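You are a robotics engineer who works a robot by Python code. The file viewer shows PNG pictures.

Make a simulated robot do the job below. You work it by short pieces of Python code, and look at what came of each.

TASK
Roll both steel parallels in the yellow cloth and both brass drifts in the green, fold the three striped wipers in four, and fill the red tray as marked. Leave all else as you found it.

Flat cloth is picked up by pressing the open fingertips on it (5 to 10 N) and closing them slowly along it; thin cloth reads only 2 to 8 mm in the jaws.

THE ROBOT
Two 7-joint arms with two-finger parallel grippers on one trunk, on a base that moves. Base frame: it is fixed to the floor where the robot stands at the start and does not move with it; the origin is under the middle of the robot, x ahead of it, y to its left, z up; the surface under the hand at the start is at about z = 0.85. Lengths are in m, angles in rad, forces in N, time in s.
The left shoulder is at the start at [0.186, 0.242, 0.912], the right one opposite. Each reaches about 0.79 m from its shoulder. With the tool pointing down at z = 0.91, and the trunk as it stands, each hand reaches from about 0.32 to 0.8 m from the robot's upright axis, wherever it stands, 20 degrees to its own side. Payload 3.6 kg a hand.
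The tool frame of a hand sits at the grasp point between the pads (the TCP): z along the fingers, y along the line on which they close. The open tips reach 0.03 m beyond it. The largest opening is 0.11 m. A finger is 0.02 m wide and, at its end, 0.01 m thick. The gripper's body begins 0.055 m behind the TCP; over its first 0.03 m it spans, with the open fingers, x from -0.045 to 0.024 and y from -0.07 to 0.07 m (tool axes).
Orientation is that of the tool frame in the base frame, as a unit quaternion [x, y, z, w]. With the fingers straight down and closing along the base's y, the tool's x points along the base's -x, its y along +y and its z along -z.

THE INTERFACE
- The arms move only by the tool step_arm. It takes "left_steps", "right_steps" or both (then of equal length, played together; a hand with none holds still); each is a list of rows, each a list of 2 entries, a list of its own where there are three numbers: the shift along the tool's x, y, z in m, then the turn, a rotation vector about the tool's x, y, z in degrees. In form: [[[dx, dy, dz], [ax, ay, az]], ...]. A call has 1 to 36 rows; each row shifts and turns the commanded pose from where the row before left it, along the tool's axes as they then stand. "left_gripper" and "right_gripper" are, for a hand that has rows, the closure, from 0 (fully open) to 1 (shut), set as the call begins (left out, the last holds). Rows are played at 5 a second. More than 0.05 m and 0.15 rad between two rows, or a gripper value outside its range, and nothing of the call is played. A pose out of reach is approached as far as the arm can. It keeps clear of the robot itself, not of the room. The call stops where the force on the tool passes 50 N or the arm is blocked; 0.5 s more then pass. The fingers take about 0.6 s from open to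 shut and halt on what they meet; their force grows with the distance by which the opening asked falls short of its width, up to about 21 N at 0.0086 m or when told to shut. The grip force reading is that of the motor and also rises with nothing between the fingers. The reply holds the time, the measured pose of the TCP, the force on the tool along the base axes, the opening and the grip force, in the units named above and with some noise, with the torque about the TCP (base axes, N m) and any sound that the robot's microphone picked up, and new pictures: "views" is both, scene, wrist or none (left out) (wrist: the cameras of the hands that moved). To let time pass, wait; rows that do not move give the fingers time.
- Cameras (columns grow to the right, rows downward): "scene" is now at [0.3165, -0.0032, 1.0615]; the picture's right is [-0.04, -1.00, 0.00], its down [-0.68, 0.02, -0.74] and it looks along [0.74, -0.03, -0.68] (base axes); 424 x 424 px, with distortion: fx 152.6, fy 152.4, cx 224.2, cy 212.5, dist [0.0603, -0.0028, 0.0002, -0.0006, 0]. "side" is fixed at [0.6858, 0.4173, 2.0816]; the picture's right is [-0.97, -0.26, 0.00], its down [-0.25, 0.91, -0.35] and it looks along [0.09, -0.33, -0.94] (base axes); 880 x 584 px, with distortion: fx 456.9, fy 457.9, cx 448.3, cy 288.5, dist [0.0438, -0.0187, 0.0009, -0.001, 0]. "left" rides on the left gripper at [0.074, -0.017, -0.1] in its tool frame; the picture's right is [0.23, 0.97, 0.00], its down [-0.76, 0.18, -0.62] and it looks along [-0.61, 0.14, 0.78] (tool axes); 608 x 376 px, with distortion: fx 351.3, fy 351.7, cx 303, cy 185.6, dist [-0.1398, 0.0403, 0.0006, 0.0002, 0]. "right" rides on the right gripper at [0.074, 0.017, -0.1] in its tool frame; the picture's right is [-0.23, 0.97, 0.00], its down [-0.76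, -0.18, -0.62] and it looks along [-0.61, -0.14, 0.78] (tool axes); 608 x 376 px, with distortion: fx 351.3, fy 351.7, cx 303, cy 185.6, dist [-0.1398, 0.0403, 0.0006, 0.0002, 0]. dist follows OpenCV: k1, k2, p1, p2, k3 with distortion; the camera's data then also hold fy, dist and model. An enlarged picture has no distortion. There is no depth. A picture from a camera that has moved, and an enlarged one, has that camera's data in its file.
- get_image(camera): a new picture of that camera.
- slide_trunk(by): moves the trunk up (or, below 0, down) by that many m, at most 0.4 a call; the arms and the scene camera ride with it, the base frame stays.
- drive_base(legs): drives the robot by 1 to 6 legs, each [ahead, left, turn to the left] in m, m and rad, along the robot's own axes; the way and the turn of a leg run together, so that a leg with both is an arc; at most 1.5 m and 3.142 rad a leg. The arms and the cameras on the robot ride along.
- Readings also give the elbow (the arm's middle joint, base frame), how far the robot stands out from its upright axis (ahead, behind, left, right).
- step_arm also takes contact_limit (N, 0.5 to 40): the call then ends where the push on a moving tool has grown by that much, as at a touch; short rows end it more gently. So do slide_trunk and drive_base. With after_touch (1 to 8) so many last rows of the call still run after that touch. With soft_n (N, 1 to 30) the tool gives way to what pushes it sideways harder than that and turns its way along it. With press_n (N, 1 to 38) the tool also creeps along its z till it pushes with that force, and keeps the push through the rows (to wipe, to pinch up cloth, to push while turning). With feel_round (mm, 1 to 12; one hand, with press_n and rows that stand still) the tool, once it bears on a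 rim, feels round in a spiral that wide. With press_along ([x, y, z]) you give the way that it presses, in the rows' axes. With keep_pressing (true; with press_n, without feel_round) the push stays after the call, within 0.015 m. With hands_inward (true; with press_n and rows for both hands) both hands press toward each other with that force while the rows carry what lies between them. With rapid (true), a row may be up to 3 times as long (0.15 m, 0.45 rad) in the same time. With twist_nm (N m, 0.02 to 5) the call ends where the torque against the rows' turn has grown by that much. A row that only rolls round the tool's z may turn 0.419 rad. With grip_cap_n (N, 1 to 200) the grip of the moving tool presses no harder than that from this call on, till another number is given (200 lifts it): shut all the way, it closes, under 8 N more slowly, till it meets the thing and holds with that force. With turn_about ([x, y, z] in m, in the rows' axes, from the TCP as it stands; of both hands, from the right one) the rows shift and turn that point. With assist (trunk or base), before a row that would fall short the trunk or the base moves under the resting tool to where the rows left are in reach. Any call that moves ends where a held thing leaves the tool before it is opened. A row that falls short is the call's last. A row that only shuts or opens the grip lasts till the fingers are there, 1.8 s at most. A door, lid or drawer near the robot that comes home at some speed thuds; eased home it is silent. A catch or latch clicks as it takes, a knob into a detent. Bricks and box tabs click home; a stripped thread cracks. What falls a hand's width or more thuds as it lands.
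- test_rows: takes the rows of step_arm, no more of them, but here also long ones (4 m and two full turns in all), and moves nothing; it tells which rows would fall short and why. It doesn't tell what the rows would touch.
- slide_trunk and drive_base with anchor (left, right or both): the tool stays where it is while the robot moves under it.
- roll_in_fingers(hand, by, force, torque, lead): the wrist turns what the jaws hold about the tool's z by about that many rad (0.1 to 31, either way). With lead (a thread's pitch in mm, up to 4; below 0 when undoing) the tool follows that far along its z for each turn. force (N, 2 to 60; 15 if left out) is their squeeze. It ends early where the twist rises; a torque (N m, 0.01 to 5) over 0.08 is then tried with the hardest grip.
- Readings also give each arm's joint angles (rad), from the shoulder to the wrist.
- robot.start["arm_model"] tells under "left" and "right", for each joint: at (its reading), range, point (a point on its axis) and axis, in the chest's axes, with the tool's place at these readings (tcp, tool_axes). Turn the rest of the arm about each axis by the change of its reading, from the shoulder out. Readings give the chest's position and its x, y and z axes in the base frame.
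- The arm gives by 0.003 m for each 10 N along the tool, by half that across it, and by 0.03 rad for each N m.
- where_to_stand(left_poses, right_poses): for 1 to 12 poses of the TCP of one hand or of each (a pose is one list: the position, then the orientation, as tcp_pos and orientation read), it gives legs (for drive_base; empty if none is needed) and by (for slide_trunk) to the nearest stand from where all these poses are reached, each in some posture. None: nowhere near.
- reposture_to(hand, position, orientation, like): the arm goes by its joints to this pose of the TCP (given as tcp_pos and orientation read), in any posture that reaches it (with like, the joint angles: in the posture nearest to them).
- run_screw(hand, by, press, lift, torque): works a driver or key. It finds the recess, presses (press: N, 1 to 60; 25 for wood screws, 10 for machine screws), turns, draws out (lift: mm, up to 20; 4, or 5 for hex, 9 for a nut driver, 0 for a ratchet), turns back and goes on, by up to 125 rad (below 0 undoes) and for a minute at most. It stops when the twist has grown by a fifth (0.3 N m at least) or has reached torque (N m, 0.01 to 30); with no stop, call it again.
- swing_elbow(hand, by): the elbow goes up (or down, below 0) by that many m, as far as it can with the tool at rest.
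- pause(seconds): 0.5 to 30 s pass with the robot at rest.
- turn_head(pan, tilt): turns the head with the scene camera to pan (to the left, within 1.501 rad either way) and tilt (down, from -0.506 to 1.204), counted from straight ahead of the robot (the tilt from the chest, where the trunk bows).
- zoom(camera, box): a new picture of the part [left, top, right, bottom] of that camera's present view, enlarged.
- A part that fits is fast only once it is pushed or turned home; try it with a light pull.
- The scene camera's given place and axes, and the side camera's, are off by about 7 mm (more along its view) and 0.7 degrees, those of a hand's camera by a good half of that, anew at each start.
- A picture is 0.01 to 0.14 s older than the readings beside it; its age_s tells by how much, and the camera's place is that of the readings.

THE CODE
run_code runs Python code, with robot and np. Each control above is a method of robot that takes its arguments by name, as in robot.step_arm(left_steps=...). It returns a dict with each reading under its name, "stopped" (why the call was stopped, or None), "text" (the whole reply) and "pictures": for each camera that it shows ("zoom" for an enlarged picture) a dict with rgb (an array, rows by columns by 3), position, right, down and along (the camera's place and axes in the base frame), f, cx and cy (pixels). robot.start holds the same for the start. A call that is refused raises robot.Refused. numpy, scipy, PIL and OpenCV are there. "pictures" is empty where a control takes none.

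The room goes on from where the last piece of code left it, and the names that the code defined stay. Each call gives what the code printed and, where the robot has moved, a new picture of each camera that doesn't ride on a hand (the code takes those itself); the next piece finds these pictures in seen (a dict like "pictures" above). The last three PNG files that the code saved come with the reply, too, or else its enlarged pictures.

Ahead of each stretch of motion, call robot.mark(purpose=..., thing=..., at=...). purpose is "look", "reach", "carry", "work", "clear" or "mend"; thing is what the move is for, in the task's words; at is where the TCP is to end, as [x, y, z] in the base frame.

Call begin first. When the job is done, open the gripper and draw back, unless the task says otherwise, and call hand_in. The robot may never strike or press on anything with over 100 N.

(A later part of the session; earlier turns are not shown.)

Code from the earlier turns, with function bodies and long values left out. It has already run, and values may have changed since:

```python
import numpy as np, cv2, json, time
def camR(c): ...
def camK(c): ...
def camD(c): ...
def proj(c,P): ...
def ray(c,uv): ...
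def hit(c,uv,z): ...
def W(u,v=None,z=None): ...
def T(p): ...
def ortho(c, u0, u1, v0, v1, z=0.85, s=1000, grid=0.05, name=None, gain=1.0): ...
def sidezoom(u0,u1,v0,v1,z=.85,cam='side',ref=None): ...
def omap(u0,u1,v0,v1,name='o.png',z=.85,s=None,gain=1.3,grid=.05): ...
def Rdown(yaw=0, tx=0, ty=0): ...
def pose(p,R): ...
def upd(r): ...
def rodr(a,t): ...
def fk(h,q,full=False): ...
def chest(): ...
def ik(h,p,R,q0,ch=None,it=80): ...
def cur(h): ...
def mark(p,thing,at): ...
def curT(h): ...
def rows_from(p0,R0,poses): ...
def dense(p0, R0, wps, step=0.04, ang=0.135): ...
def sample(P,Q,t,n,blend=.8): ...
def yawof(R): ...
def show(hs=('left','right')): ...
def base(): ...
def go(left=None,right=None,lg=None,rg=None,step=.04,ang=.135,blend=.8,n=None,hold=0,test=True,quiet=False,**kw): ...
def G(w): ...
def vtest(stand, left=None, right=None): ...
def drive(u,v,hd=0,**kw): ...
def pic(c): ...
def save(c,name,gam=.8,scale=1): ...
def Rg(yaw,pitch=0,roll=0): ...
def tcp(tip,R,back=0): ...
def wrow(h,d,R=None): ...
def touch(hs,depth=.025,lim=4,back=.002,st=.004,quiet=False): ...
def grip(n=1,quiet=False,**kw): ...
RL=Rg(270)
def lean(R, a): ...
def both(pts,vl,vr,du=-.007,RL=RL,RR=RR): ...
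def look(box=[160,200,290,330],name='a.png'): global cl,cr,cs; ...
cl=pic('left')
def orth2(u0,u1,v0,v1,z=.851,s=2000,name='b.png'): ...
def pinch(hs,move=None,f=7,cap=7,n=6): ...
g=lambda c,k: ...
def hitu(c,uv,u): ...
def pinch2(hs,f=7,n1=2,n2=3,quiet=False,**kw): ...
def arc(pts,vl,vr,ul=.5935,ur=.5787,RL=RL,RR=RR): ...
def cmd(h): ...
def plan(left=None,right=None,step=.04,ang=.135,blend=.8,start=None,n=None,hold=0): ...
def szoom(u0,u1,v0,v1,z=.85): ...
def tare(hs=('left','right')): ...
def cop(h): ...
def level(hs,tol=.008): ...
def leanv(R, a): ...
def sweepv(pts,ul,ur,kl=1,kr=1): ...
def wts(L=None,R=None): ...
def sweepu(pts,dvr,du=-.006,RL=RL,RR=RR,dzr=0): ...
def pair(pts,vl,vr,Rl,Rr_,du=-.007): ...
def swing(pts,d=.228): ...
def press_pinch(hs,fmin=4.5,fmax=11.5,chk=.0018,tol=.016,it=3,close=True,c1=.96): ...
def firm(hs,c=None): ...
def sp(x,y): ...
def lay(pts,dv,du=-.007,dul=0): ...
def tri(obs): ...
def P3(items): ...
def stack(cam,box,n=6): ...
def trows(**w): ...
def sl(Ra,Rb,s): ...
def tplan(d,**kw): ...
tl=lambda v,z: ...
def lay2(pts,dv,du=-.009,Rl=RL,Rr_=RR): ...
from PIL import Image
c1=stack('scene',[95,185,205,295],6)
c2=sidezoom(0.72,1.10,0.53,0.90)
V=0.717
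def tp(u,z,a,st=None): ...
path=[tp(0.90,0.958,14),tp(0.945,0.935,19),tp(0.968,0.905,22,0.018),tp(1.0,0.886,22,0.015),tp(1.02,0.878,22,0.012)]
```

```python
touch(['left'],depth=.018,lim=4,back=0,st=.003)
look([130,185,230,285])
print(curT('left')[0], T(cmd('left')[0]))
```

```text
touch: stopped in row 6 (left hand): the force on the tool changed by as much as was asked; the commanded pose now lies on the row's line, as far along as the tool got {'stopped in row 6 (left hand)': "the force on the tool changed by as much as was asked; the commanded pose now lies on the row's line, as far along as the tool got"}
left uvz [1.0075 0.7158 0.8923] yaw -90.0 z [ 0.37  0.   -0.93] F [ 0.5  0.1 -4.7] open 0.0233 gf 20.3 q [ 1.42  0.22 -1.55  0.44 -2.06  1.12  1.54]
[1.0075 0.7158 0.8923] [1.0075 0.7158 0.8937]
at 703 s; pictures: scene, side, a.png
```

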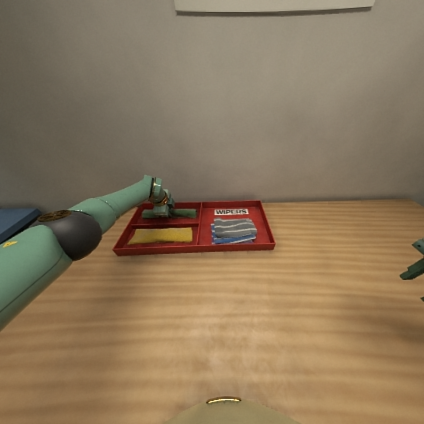

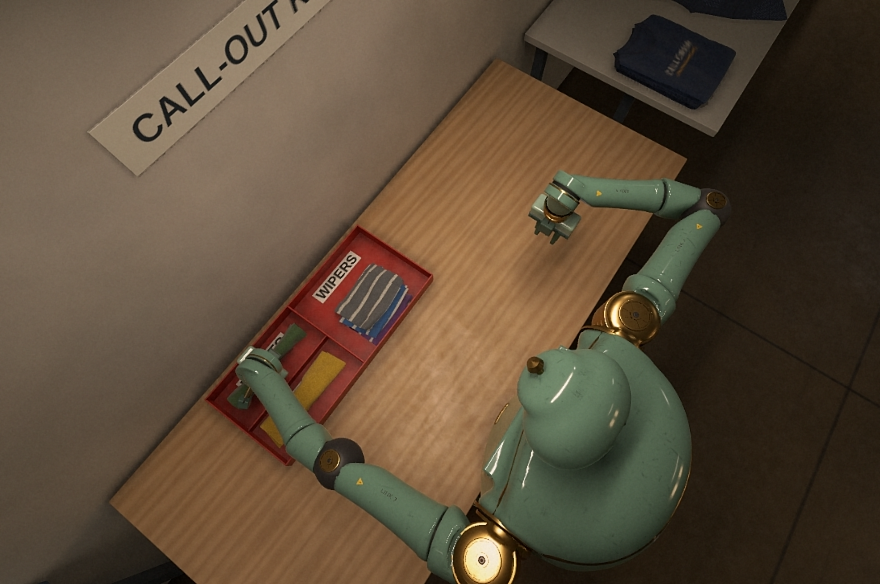

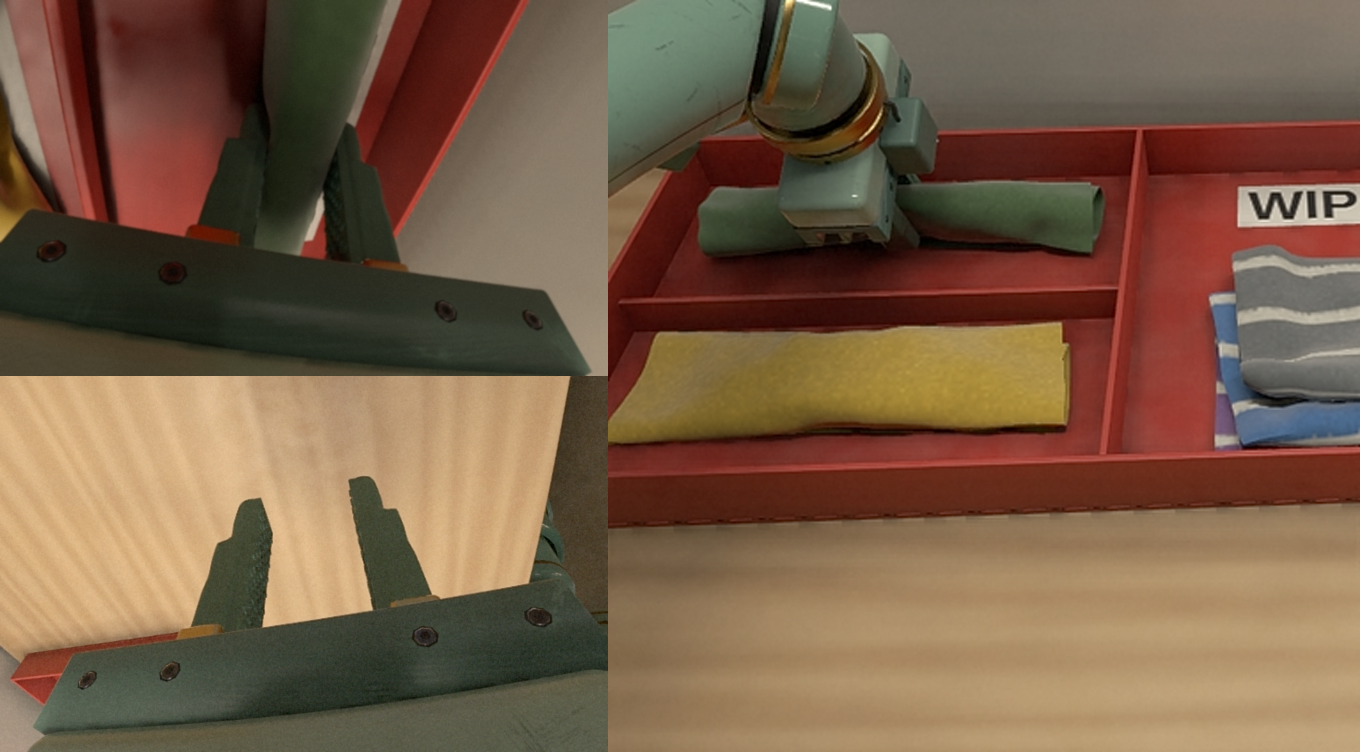

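```python
p0=T(cmd('left')[0]);R22=lean(RL,22)
mark('clear','green roll with the brass drifts',p0+[-0.013,0,0.007])
go(left=[(p0+[-0.002,0,0.001],R22)],lg=G(0.032),n=1)
go(left=[(p0+[-0.006,0,0.0035],R22)],lg=G(0.044),n=1)
go(left=[(p0+[-0.013,0,0.007],R22)],lg=G(0.060),n=2)
look([130,185,230,285])
```

```text
t 703.5 rows 1 {"left joints allow a turn about the tool's z of": [4.538, -1.396]}
left uvz [1.0063 0.7166 0.8935] yaw -90.2 z [ 0.37 -0.01 -0.93] F [ 0.9  0.3 -2.8] open 0.034 gf 3.4 q [ 1.43  0.24 -1.55  0.48 -2.06  1.12  1.56]
t 705.0 rows 1 {"left joints allow a turn about the tool's z of": [4.712, -1.396]}
left uvz [1.0014 0.7153 0.8951] yaw -90.0 z [ 0.38  0.   -0.93] F [ 0.4  0.  -0.2] open 0.044 gf 0.2 q [ 1.43  0.28 -1.57  0.58 -2.09  1.13  1.63]
t 705.7 rows 2 {"left joints allow a turn about the tool's z of": [4.712, -1.396]}
left uvz [0.9939 0.7166 0.8999] yaw -90.1 z [ 0.38  0.   -0.93] F [ 0.3  0.3 -0.8] open 0.06 gf 0.1 q [ 1.44  0.34 -1.59  0.7  -2.12  1.14  1.7 ]
at 706 s; pictures: scene, side, a.png
```

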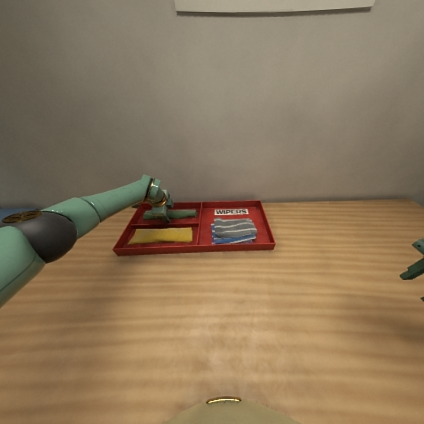

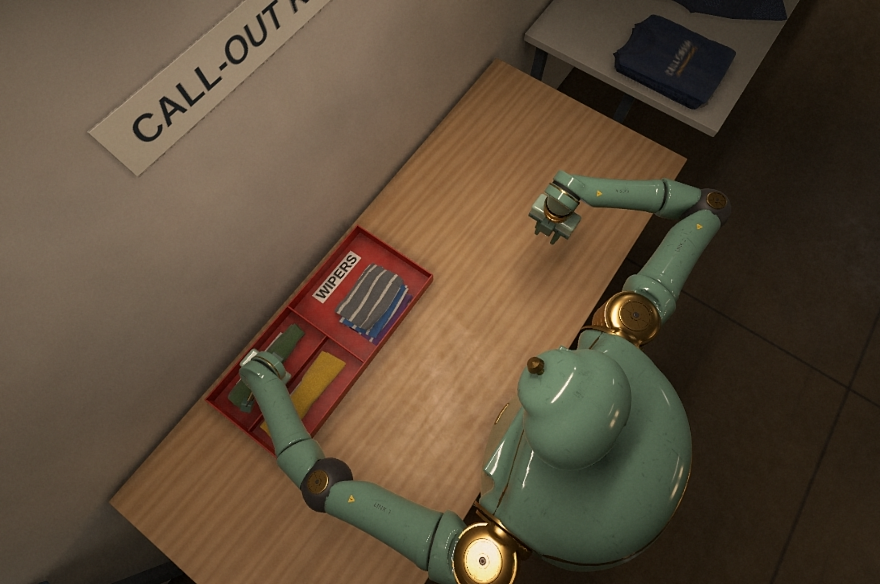

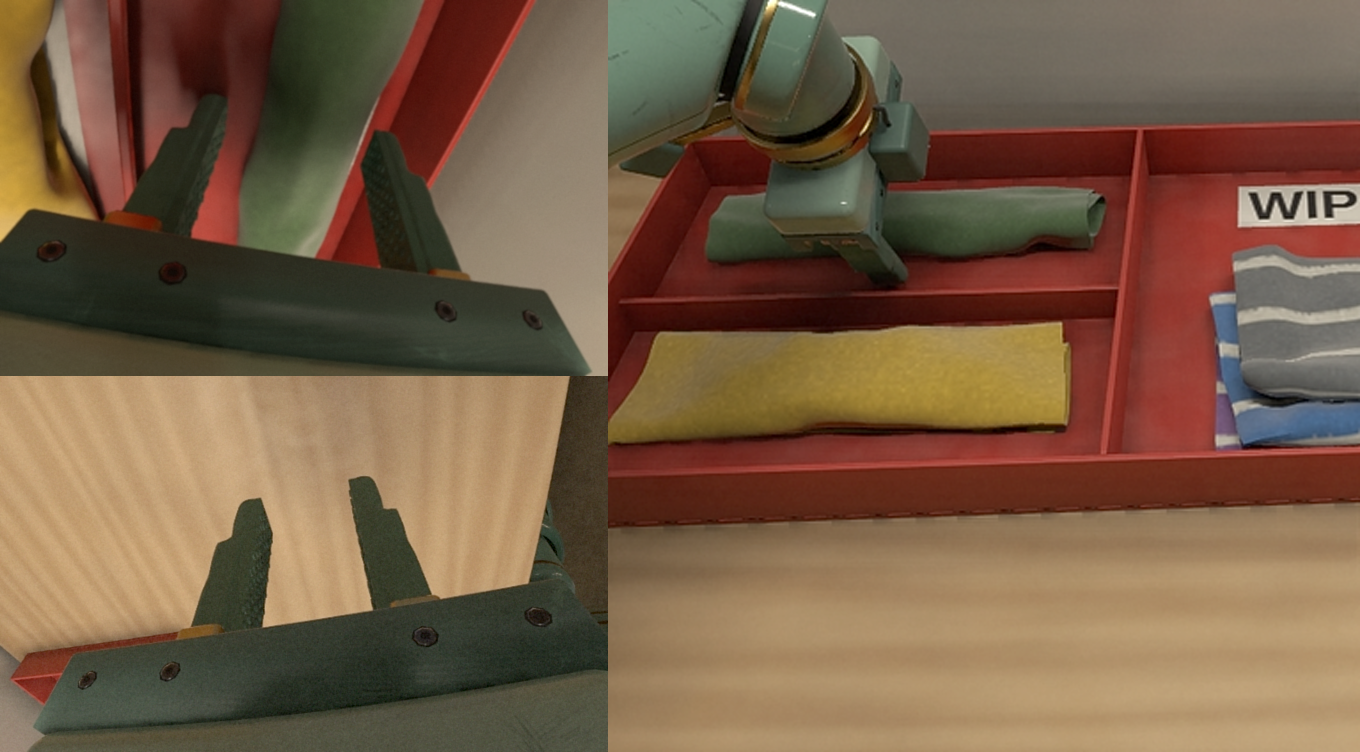

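```python
p1=T(cmd('left')[0])
mark('clear','green roll with the brass drifts',[0.93,0.80,1.03])
go(left=[(p1+[-0.004,0,0.04],R22,0.025),(np.array([0.93,0.80,1.03]),lean(RL,14))])
look([130,185,230,285])
save(cl,'l.png',scale=2,gam=0.8)
```

```text
t 707.4 rows 6 {"left joints allow a turn about the tool's z of": [4.538, -1.745]}
left uvz [0.9307 0.7993 1.0298] yaw -89.7 z [ 0.24 -0.   -0.97] F [ 0.5 -0.1 -0.8] open 0.06 gf 0.0 q [ 1.72  0.72 -1.66  1.16 -2.08  1.54  1.58]
at 707 s; pictures: scene, side, a.png, l.png
```

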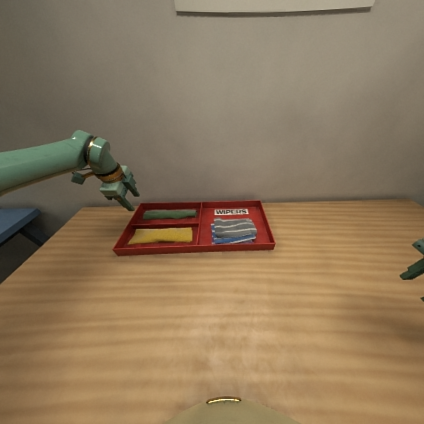

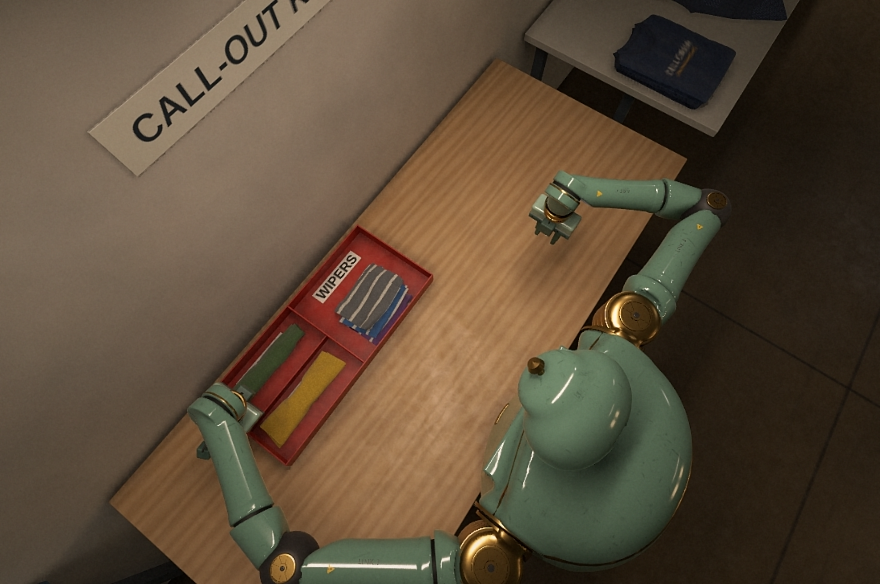

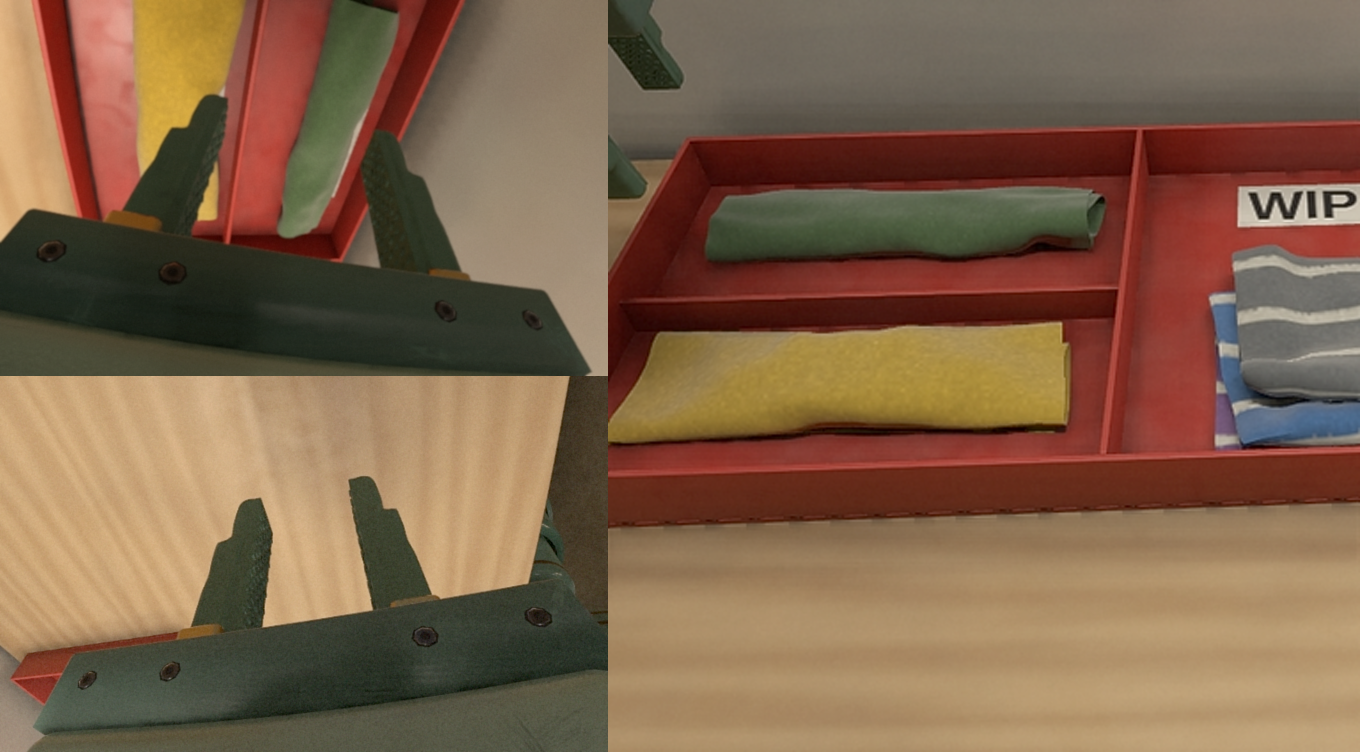

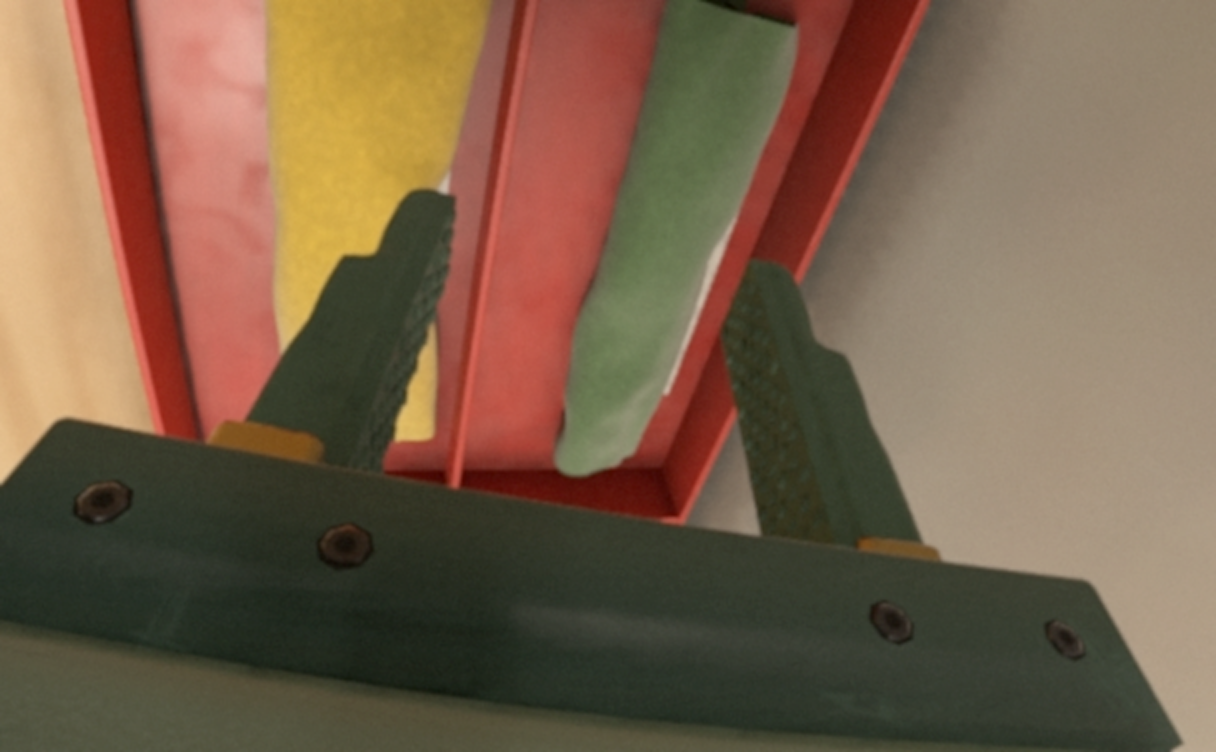

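```python
c2=sidezoom(0.78,1.11,0.22,0.90)
o=ortho(c2,0.78,1.11,0.22,0.90,z=0.875,s=1900,grid=0.05,name='g2.png',gain=1.6)
c1=stack('scene',[192,190,277,265],8)
save(c1,'g1.png',scale=2,gam=0.7)
s0=robot.start['pictures']['side']['rgb'];s1=pic('side')['rgb']
Image.fromarray(np.vstack([s0,s1]).astype(np.uint8)).save('g3.png')
```

```text
at 707 s; pictures: g2.png, g1.png, g3.png
```

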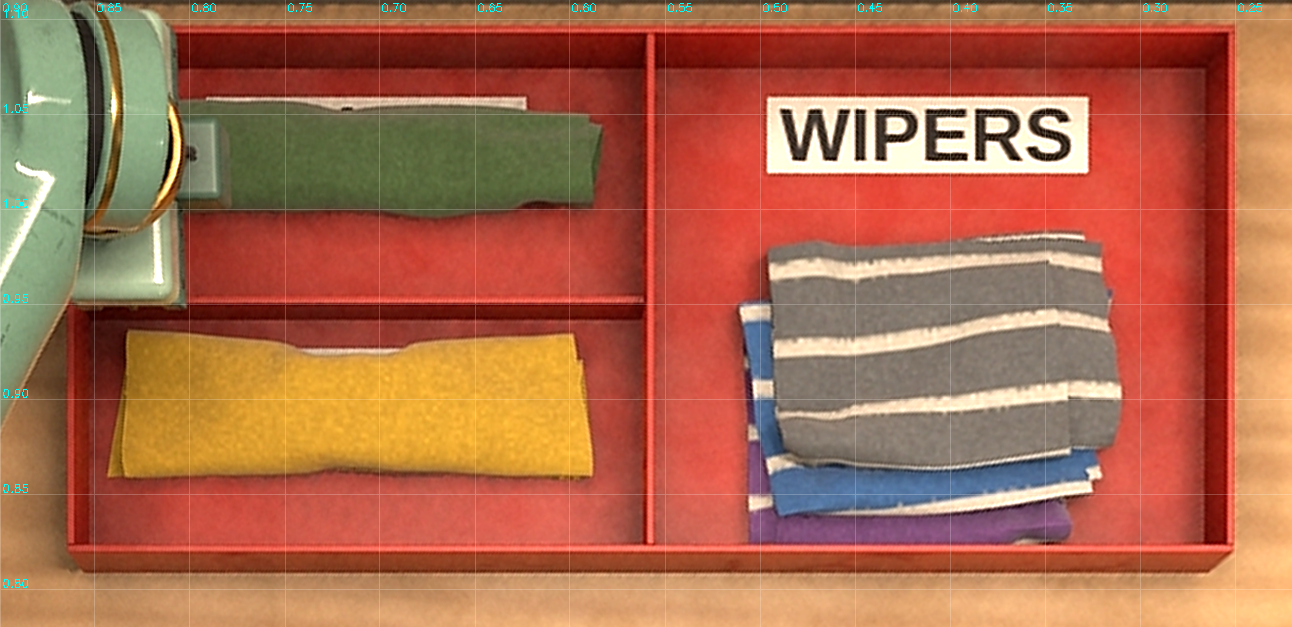

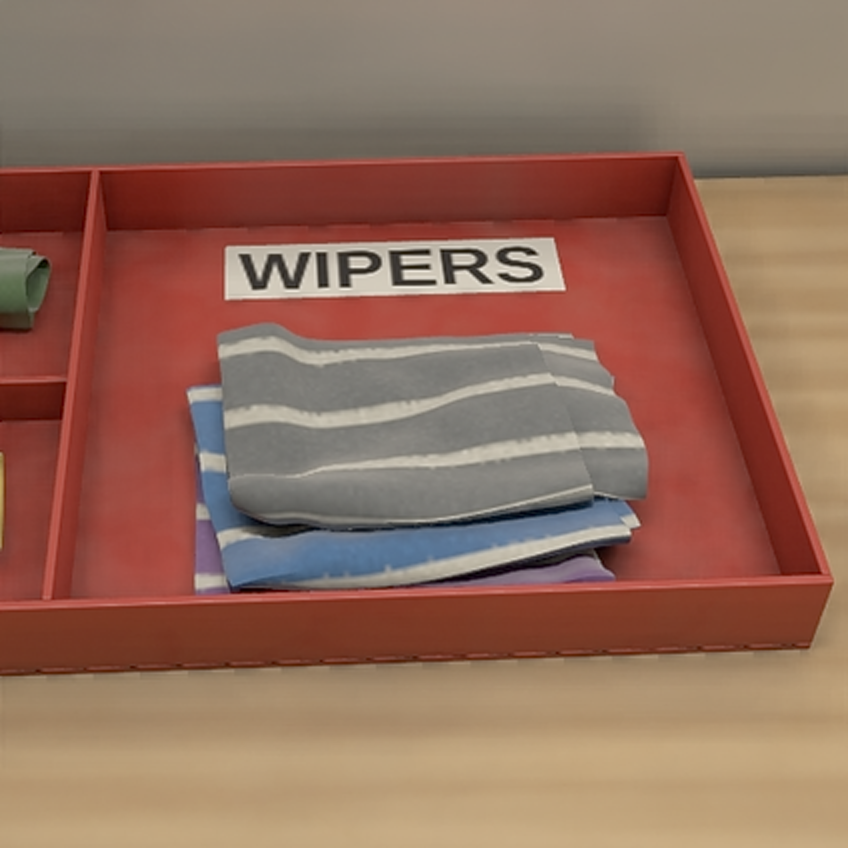

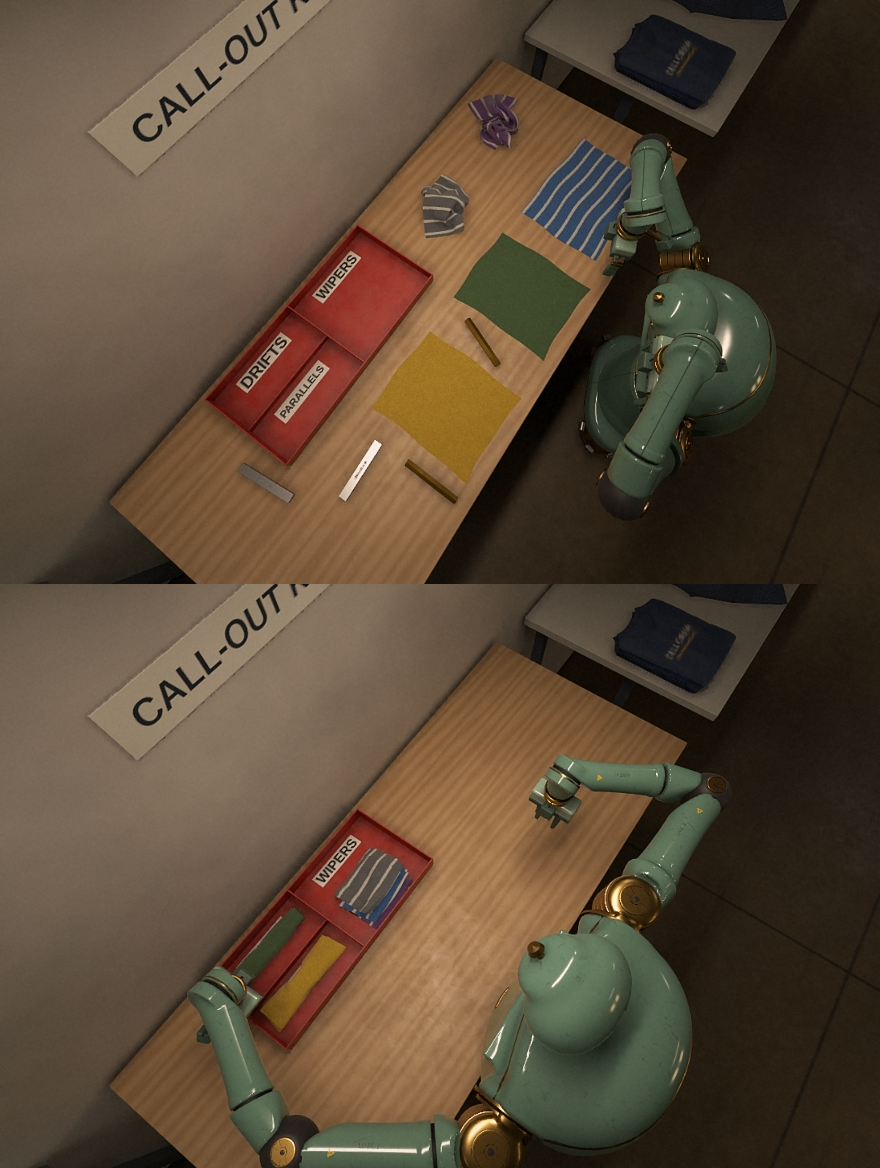

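```python
mark('clear','red tray',[0.66,0.80,1.05])
pr=T(cmd('right')[0])
go(left=[(np.array([0.66,0.80,1.05]),RL)],right=[(pr,cmd('right')[1])],lg=0,rg=0,hold=1)
c2=sidezoom(0.78,1.11,0.22,0.90)
o=ortho(c2,0.78,1.11,0.22,0.90,z=0.875,s=1900,grid=0.05,name='g2.png',gain=1.6)
c1=stack('scene',[105,150,280,290],6)
save(c1,'g1.png',scale=2,gam=0.75)
```

```text
t 709.3 rows 8 {"left joints allow a turn about the tool's z of": [4.887, -1.222], "right joints allow a turn about the tool's z of": [1.571, -4.538]}
left uvz [0.66   0.8009 1.0507] yaw -90.1 z [-0. -0. -1.] F [ 0.9 -0.1 -0.3] open 0.11 gf 0.1 q [ 1.84  1.33 -1.67  2.24 -2.14  1.94  1.84]
right uvz [0.5971 0.0426 1.0304] yaw 90.1 z [-0. -0. -1.] F [-0.5 -0.3  0.1] open 0.11 gf 0.1 q [ 1.69  1.74 -1.58  2.29 -2.19  1.91  1.51]
at 709 s; pictures: scene, side, g2.png, g1.png
```

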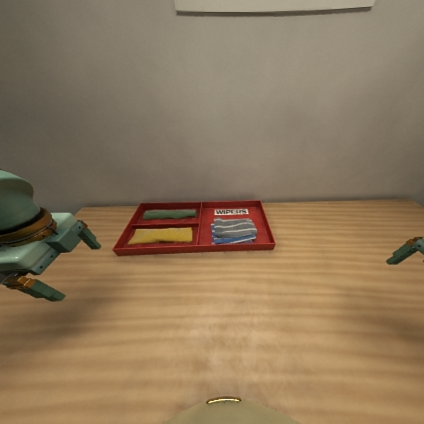

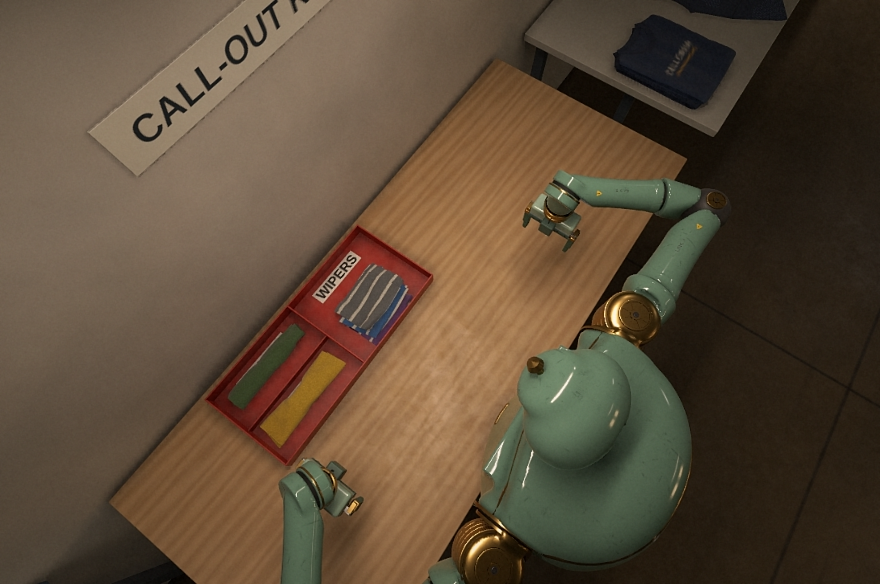

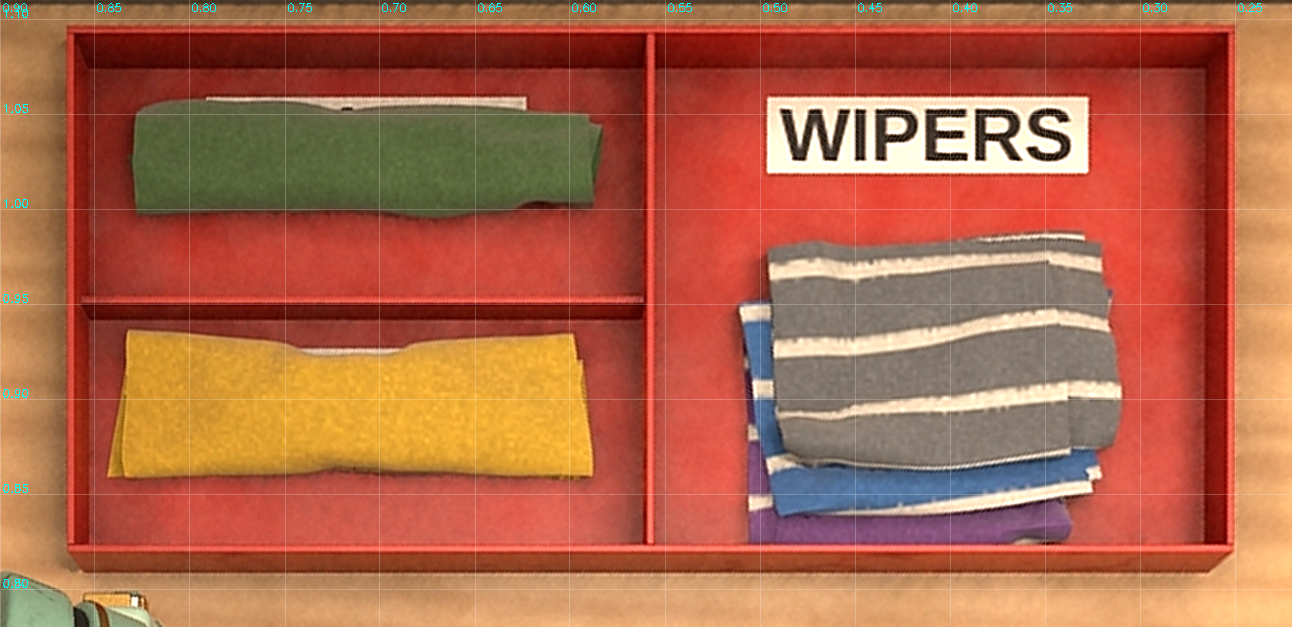

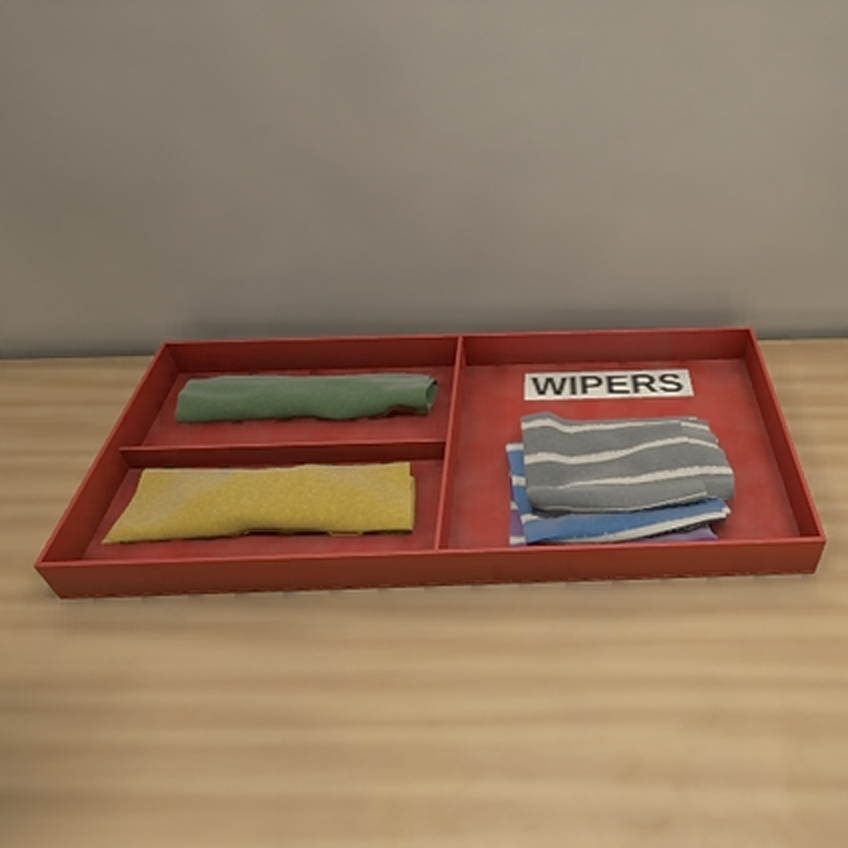

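Request:
hand_in()

```text
Handed in.
```

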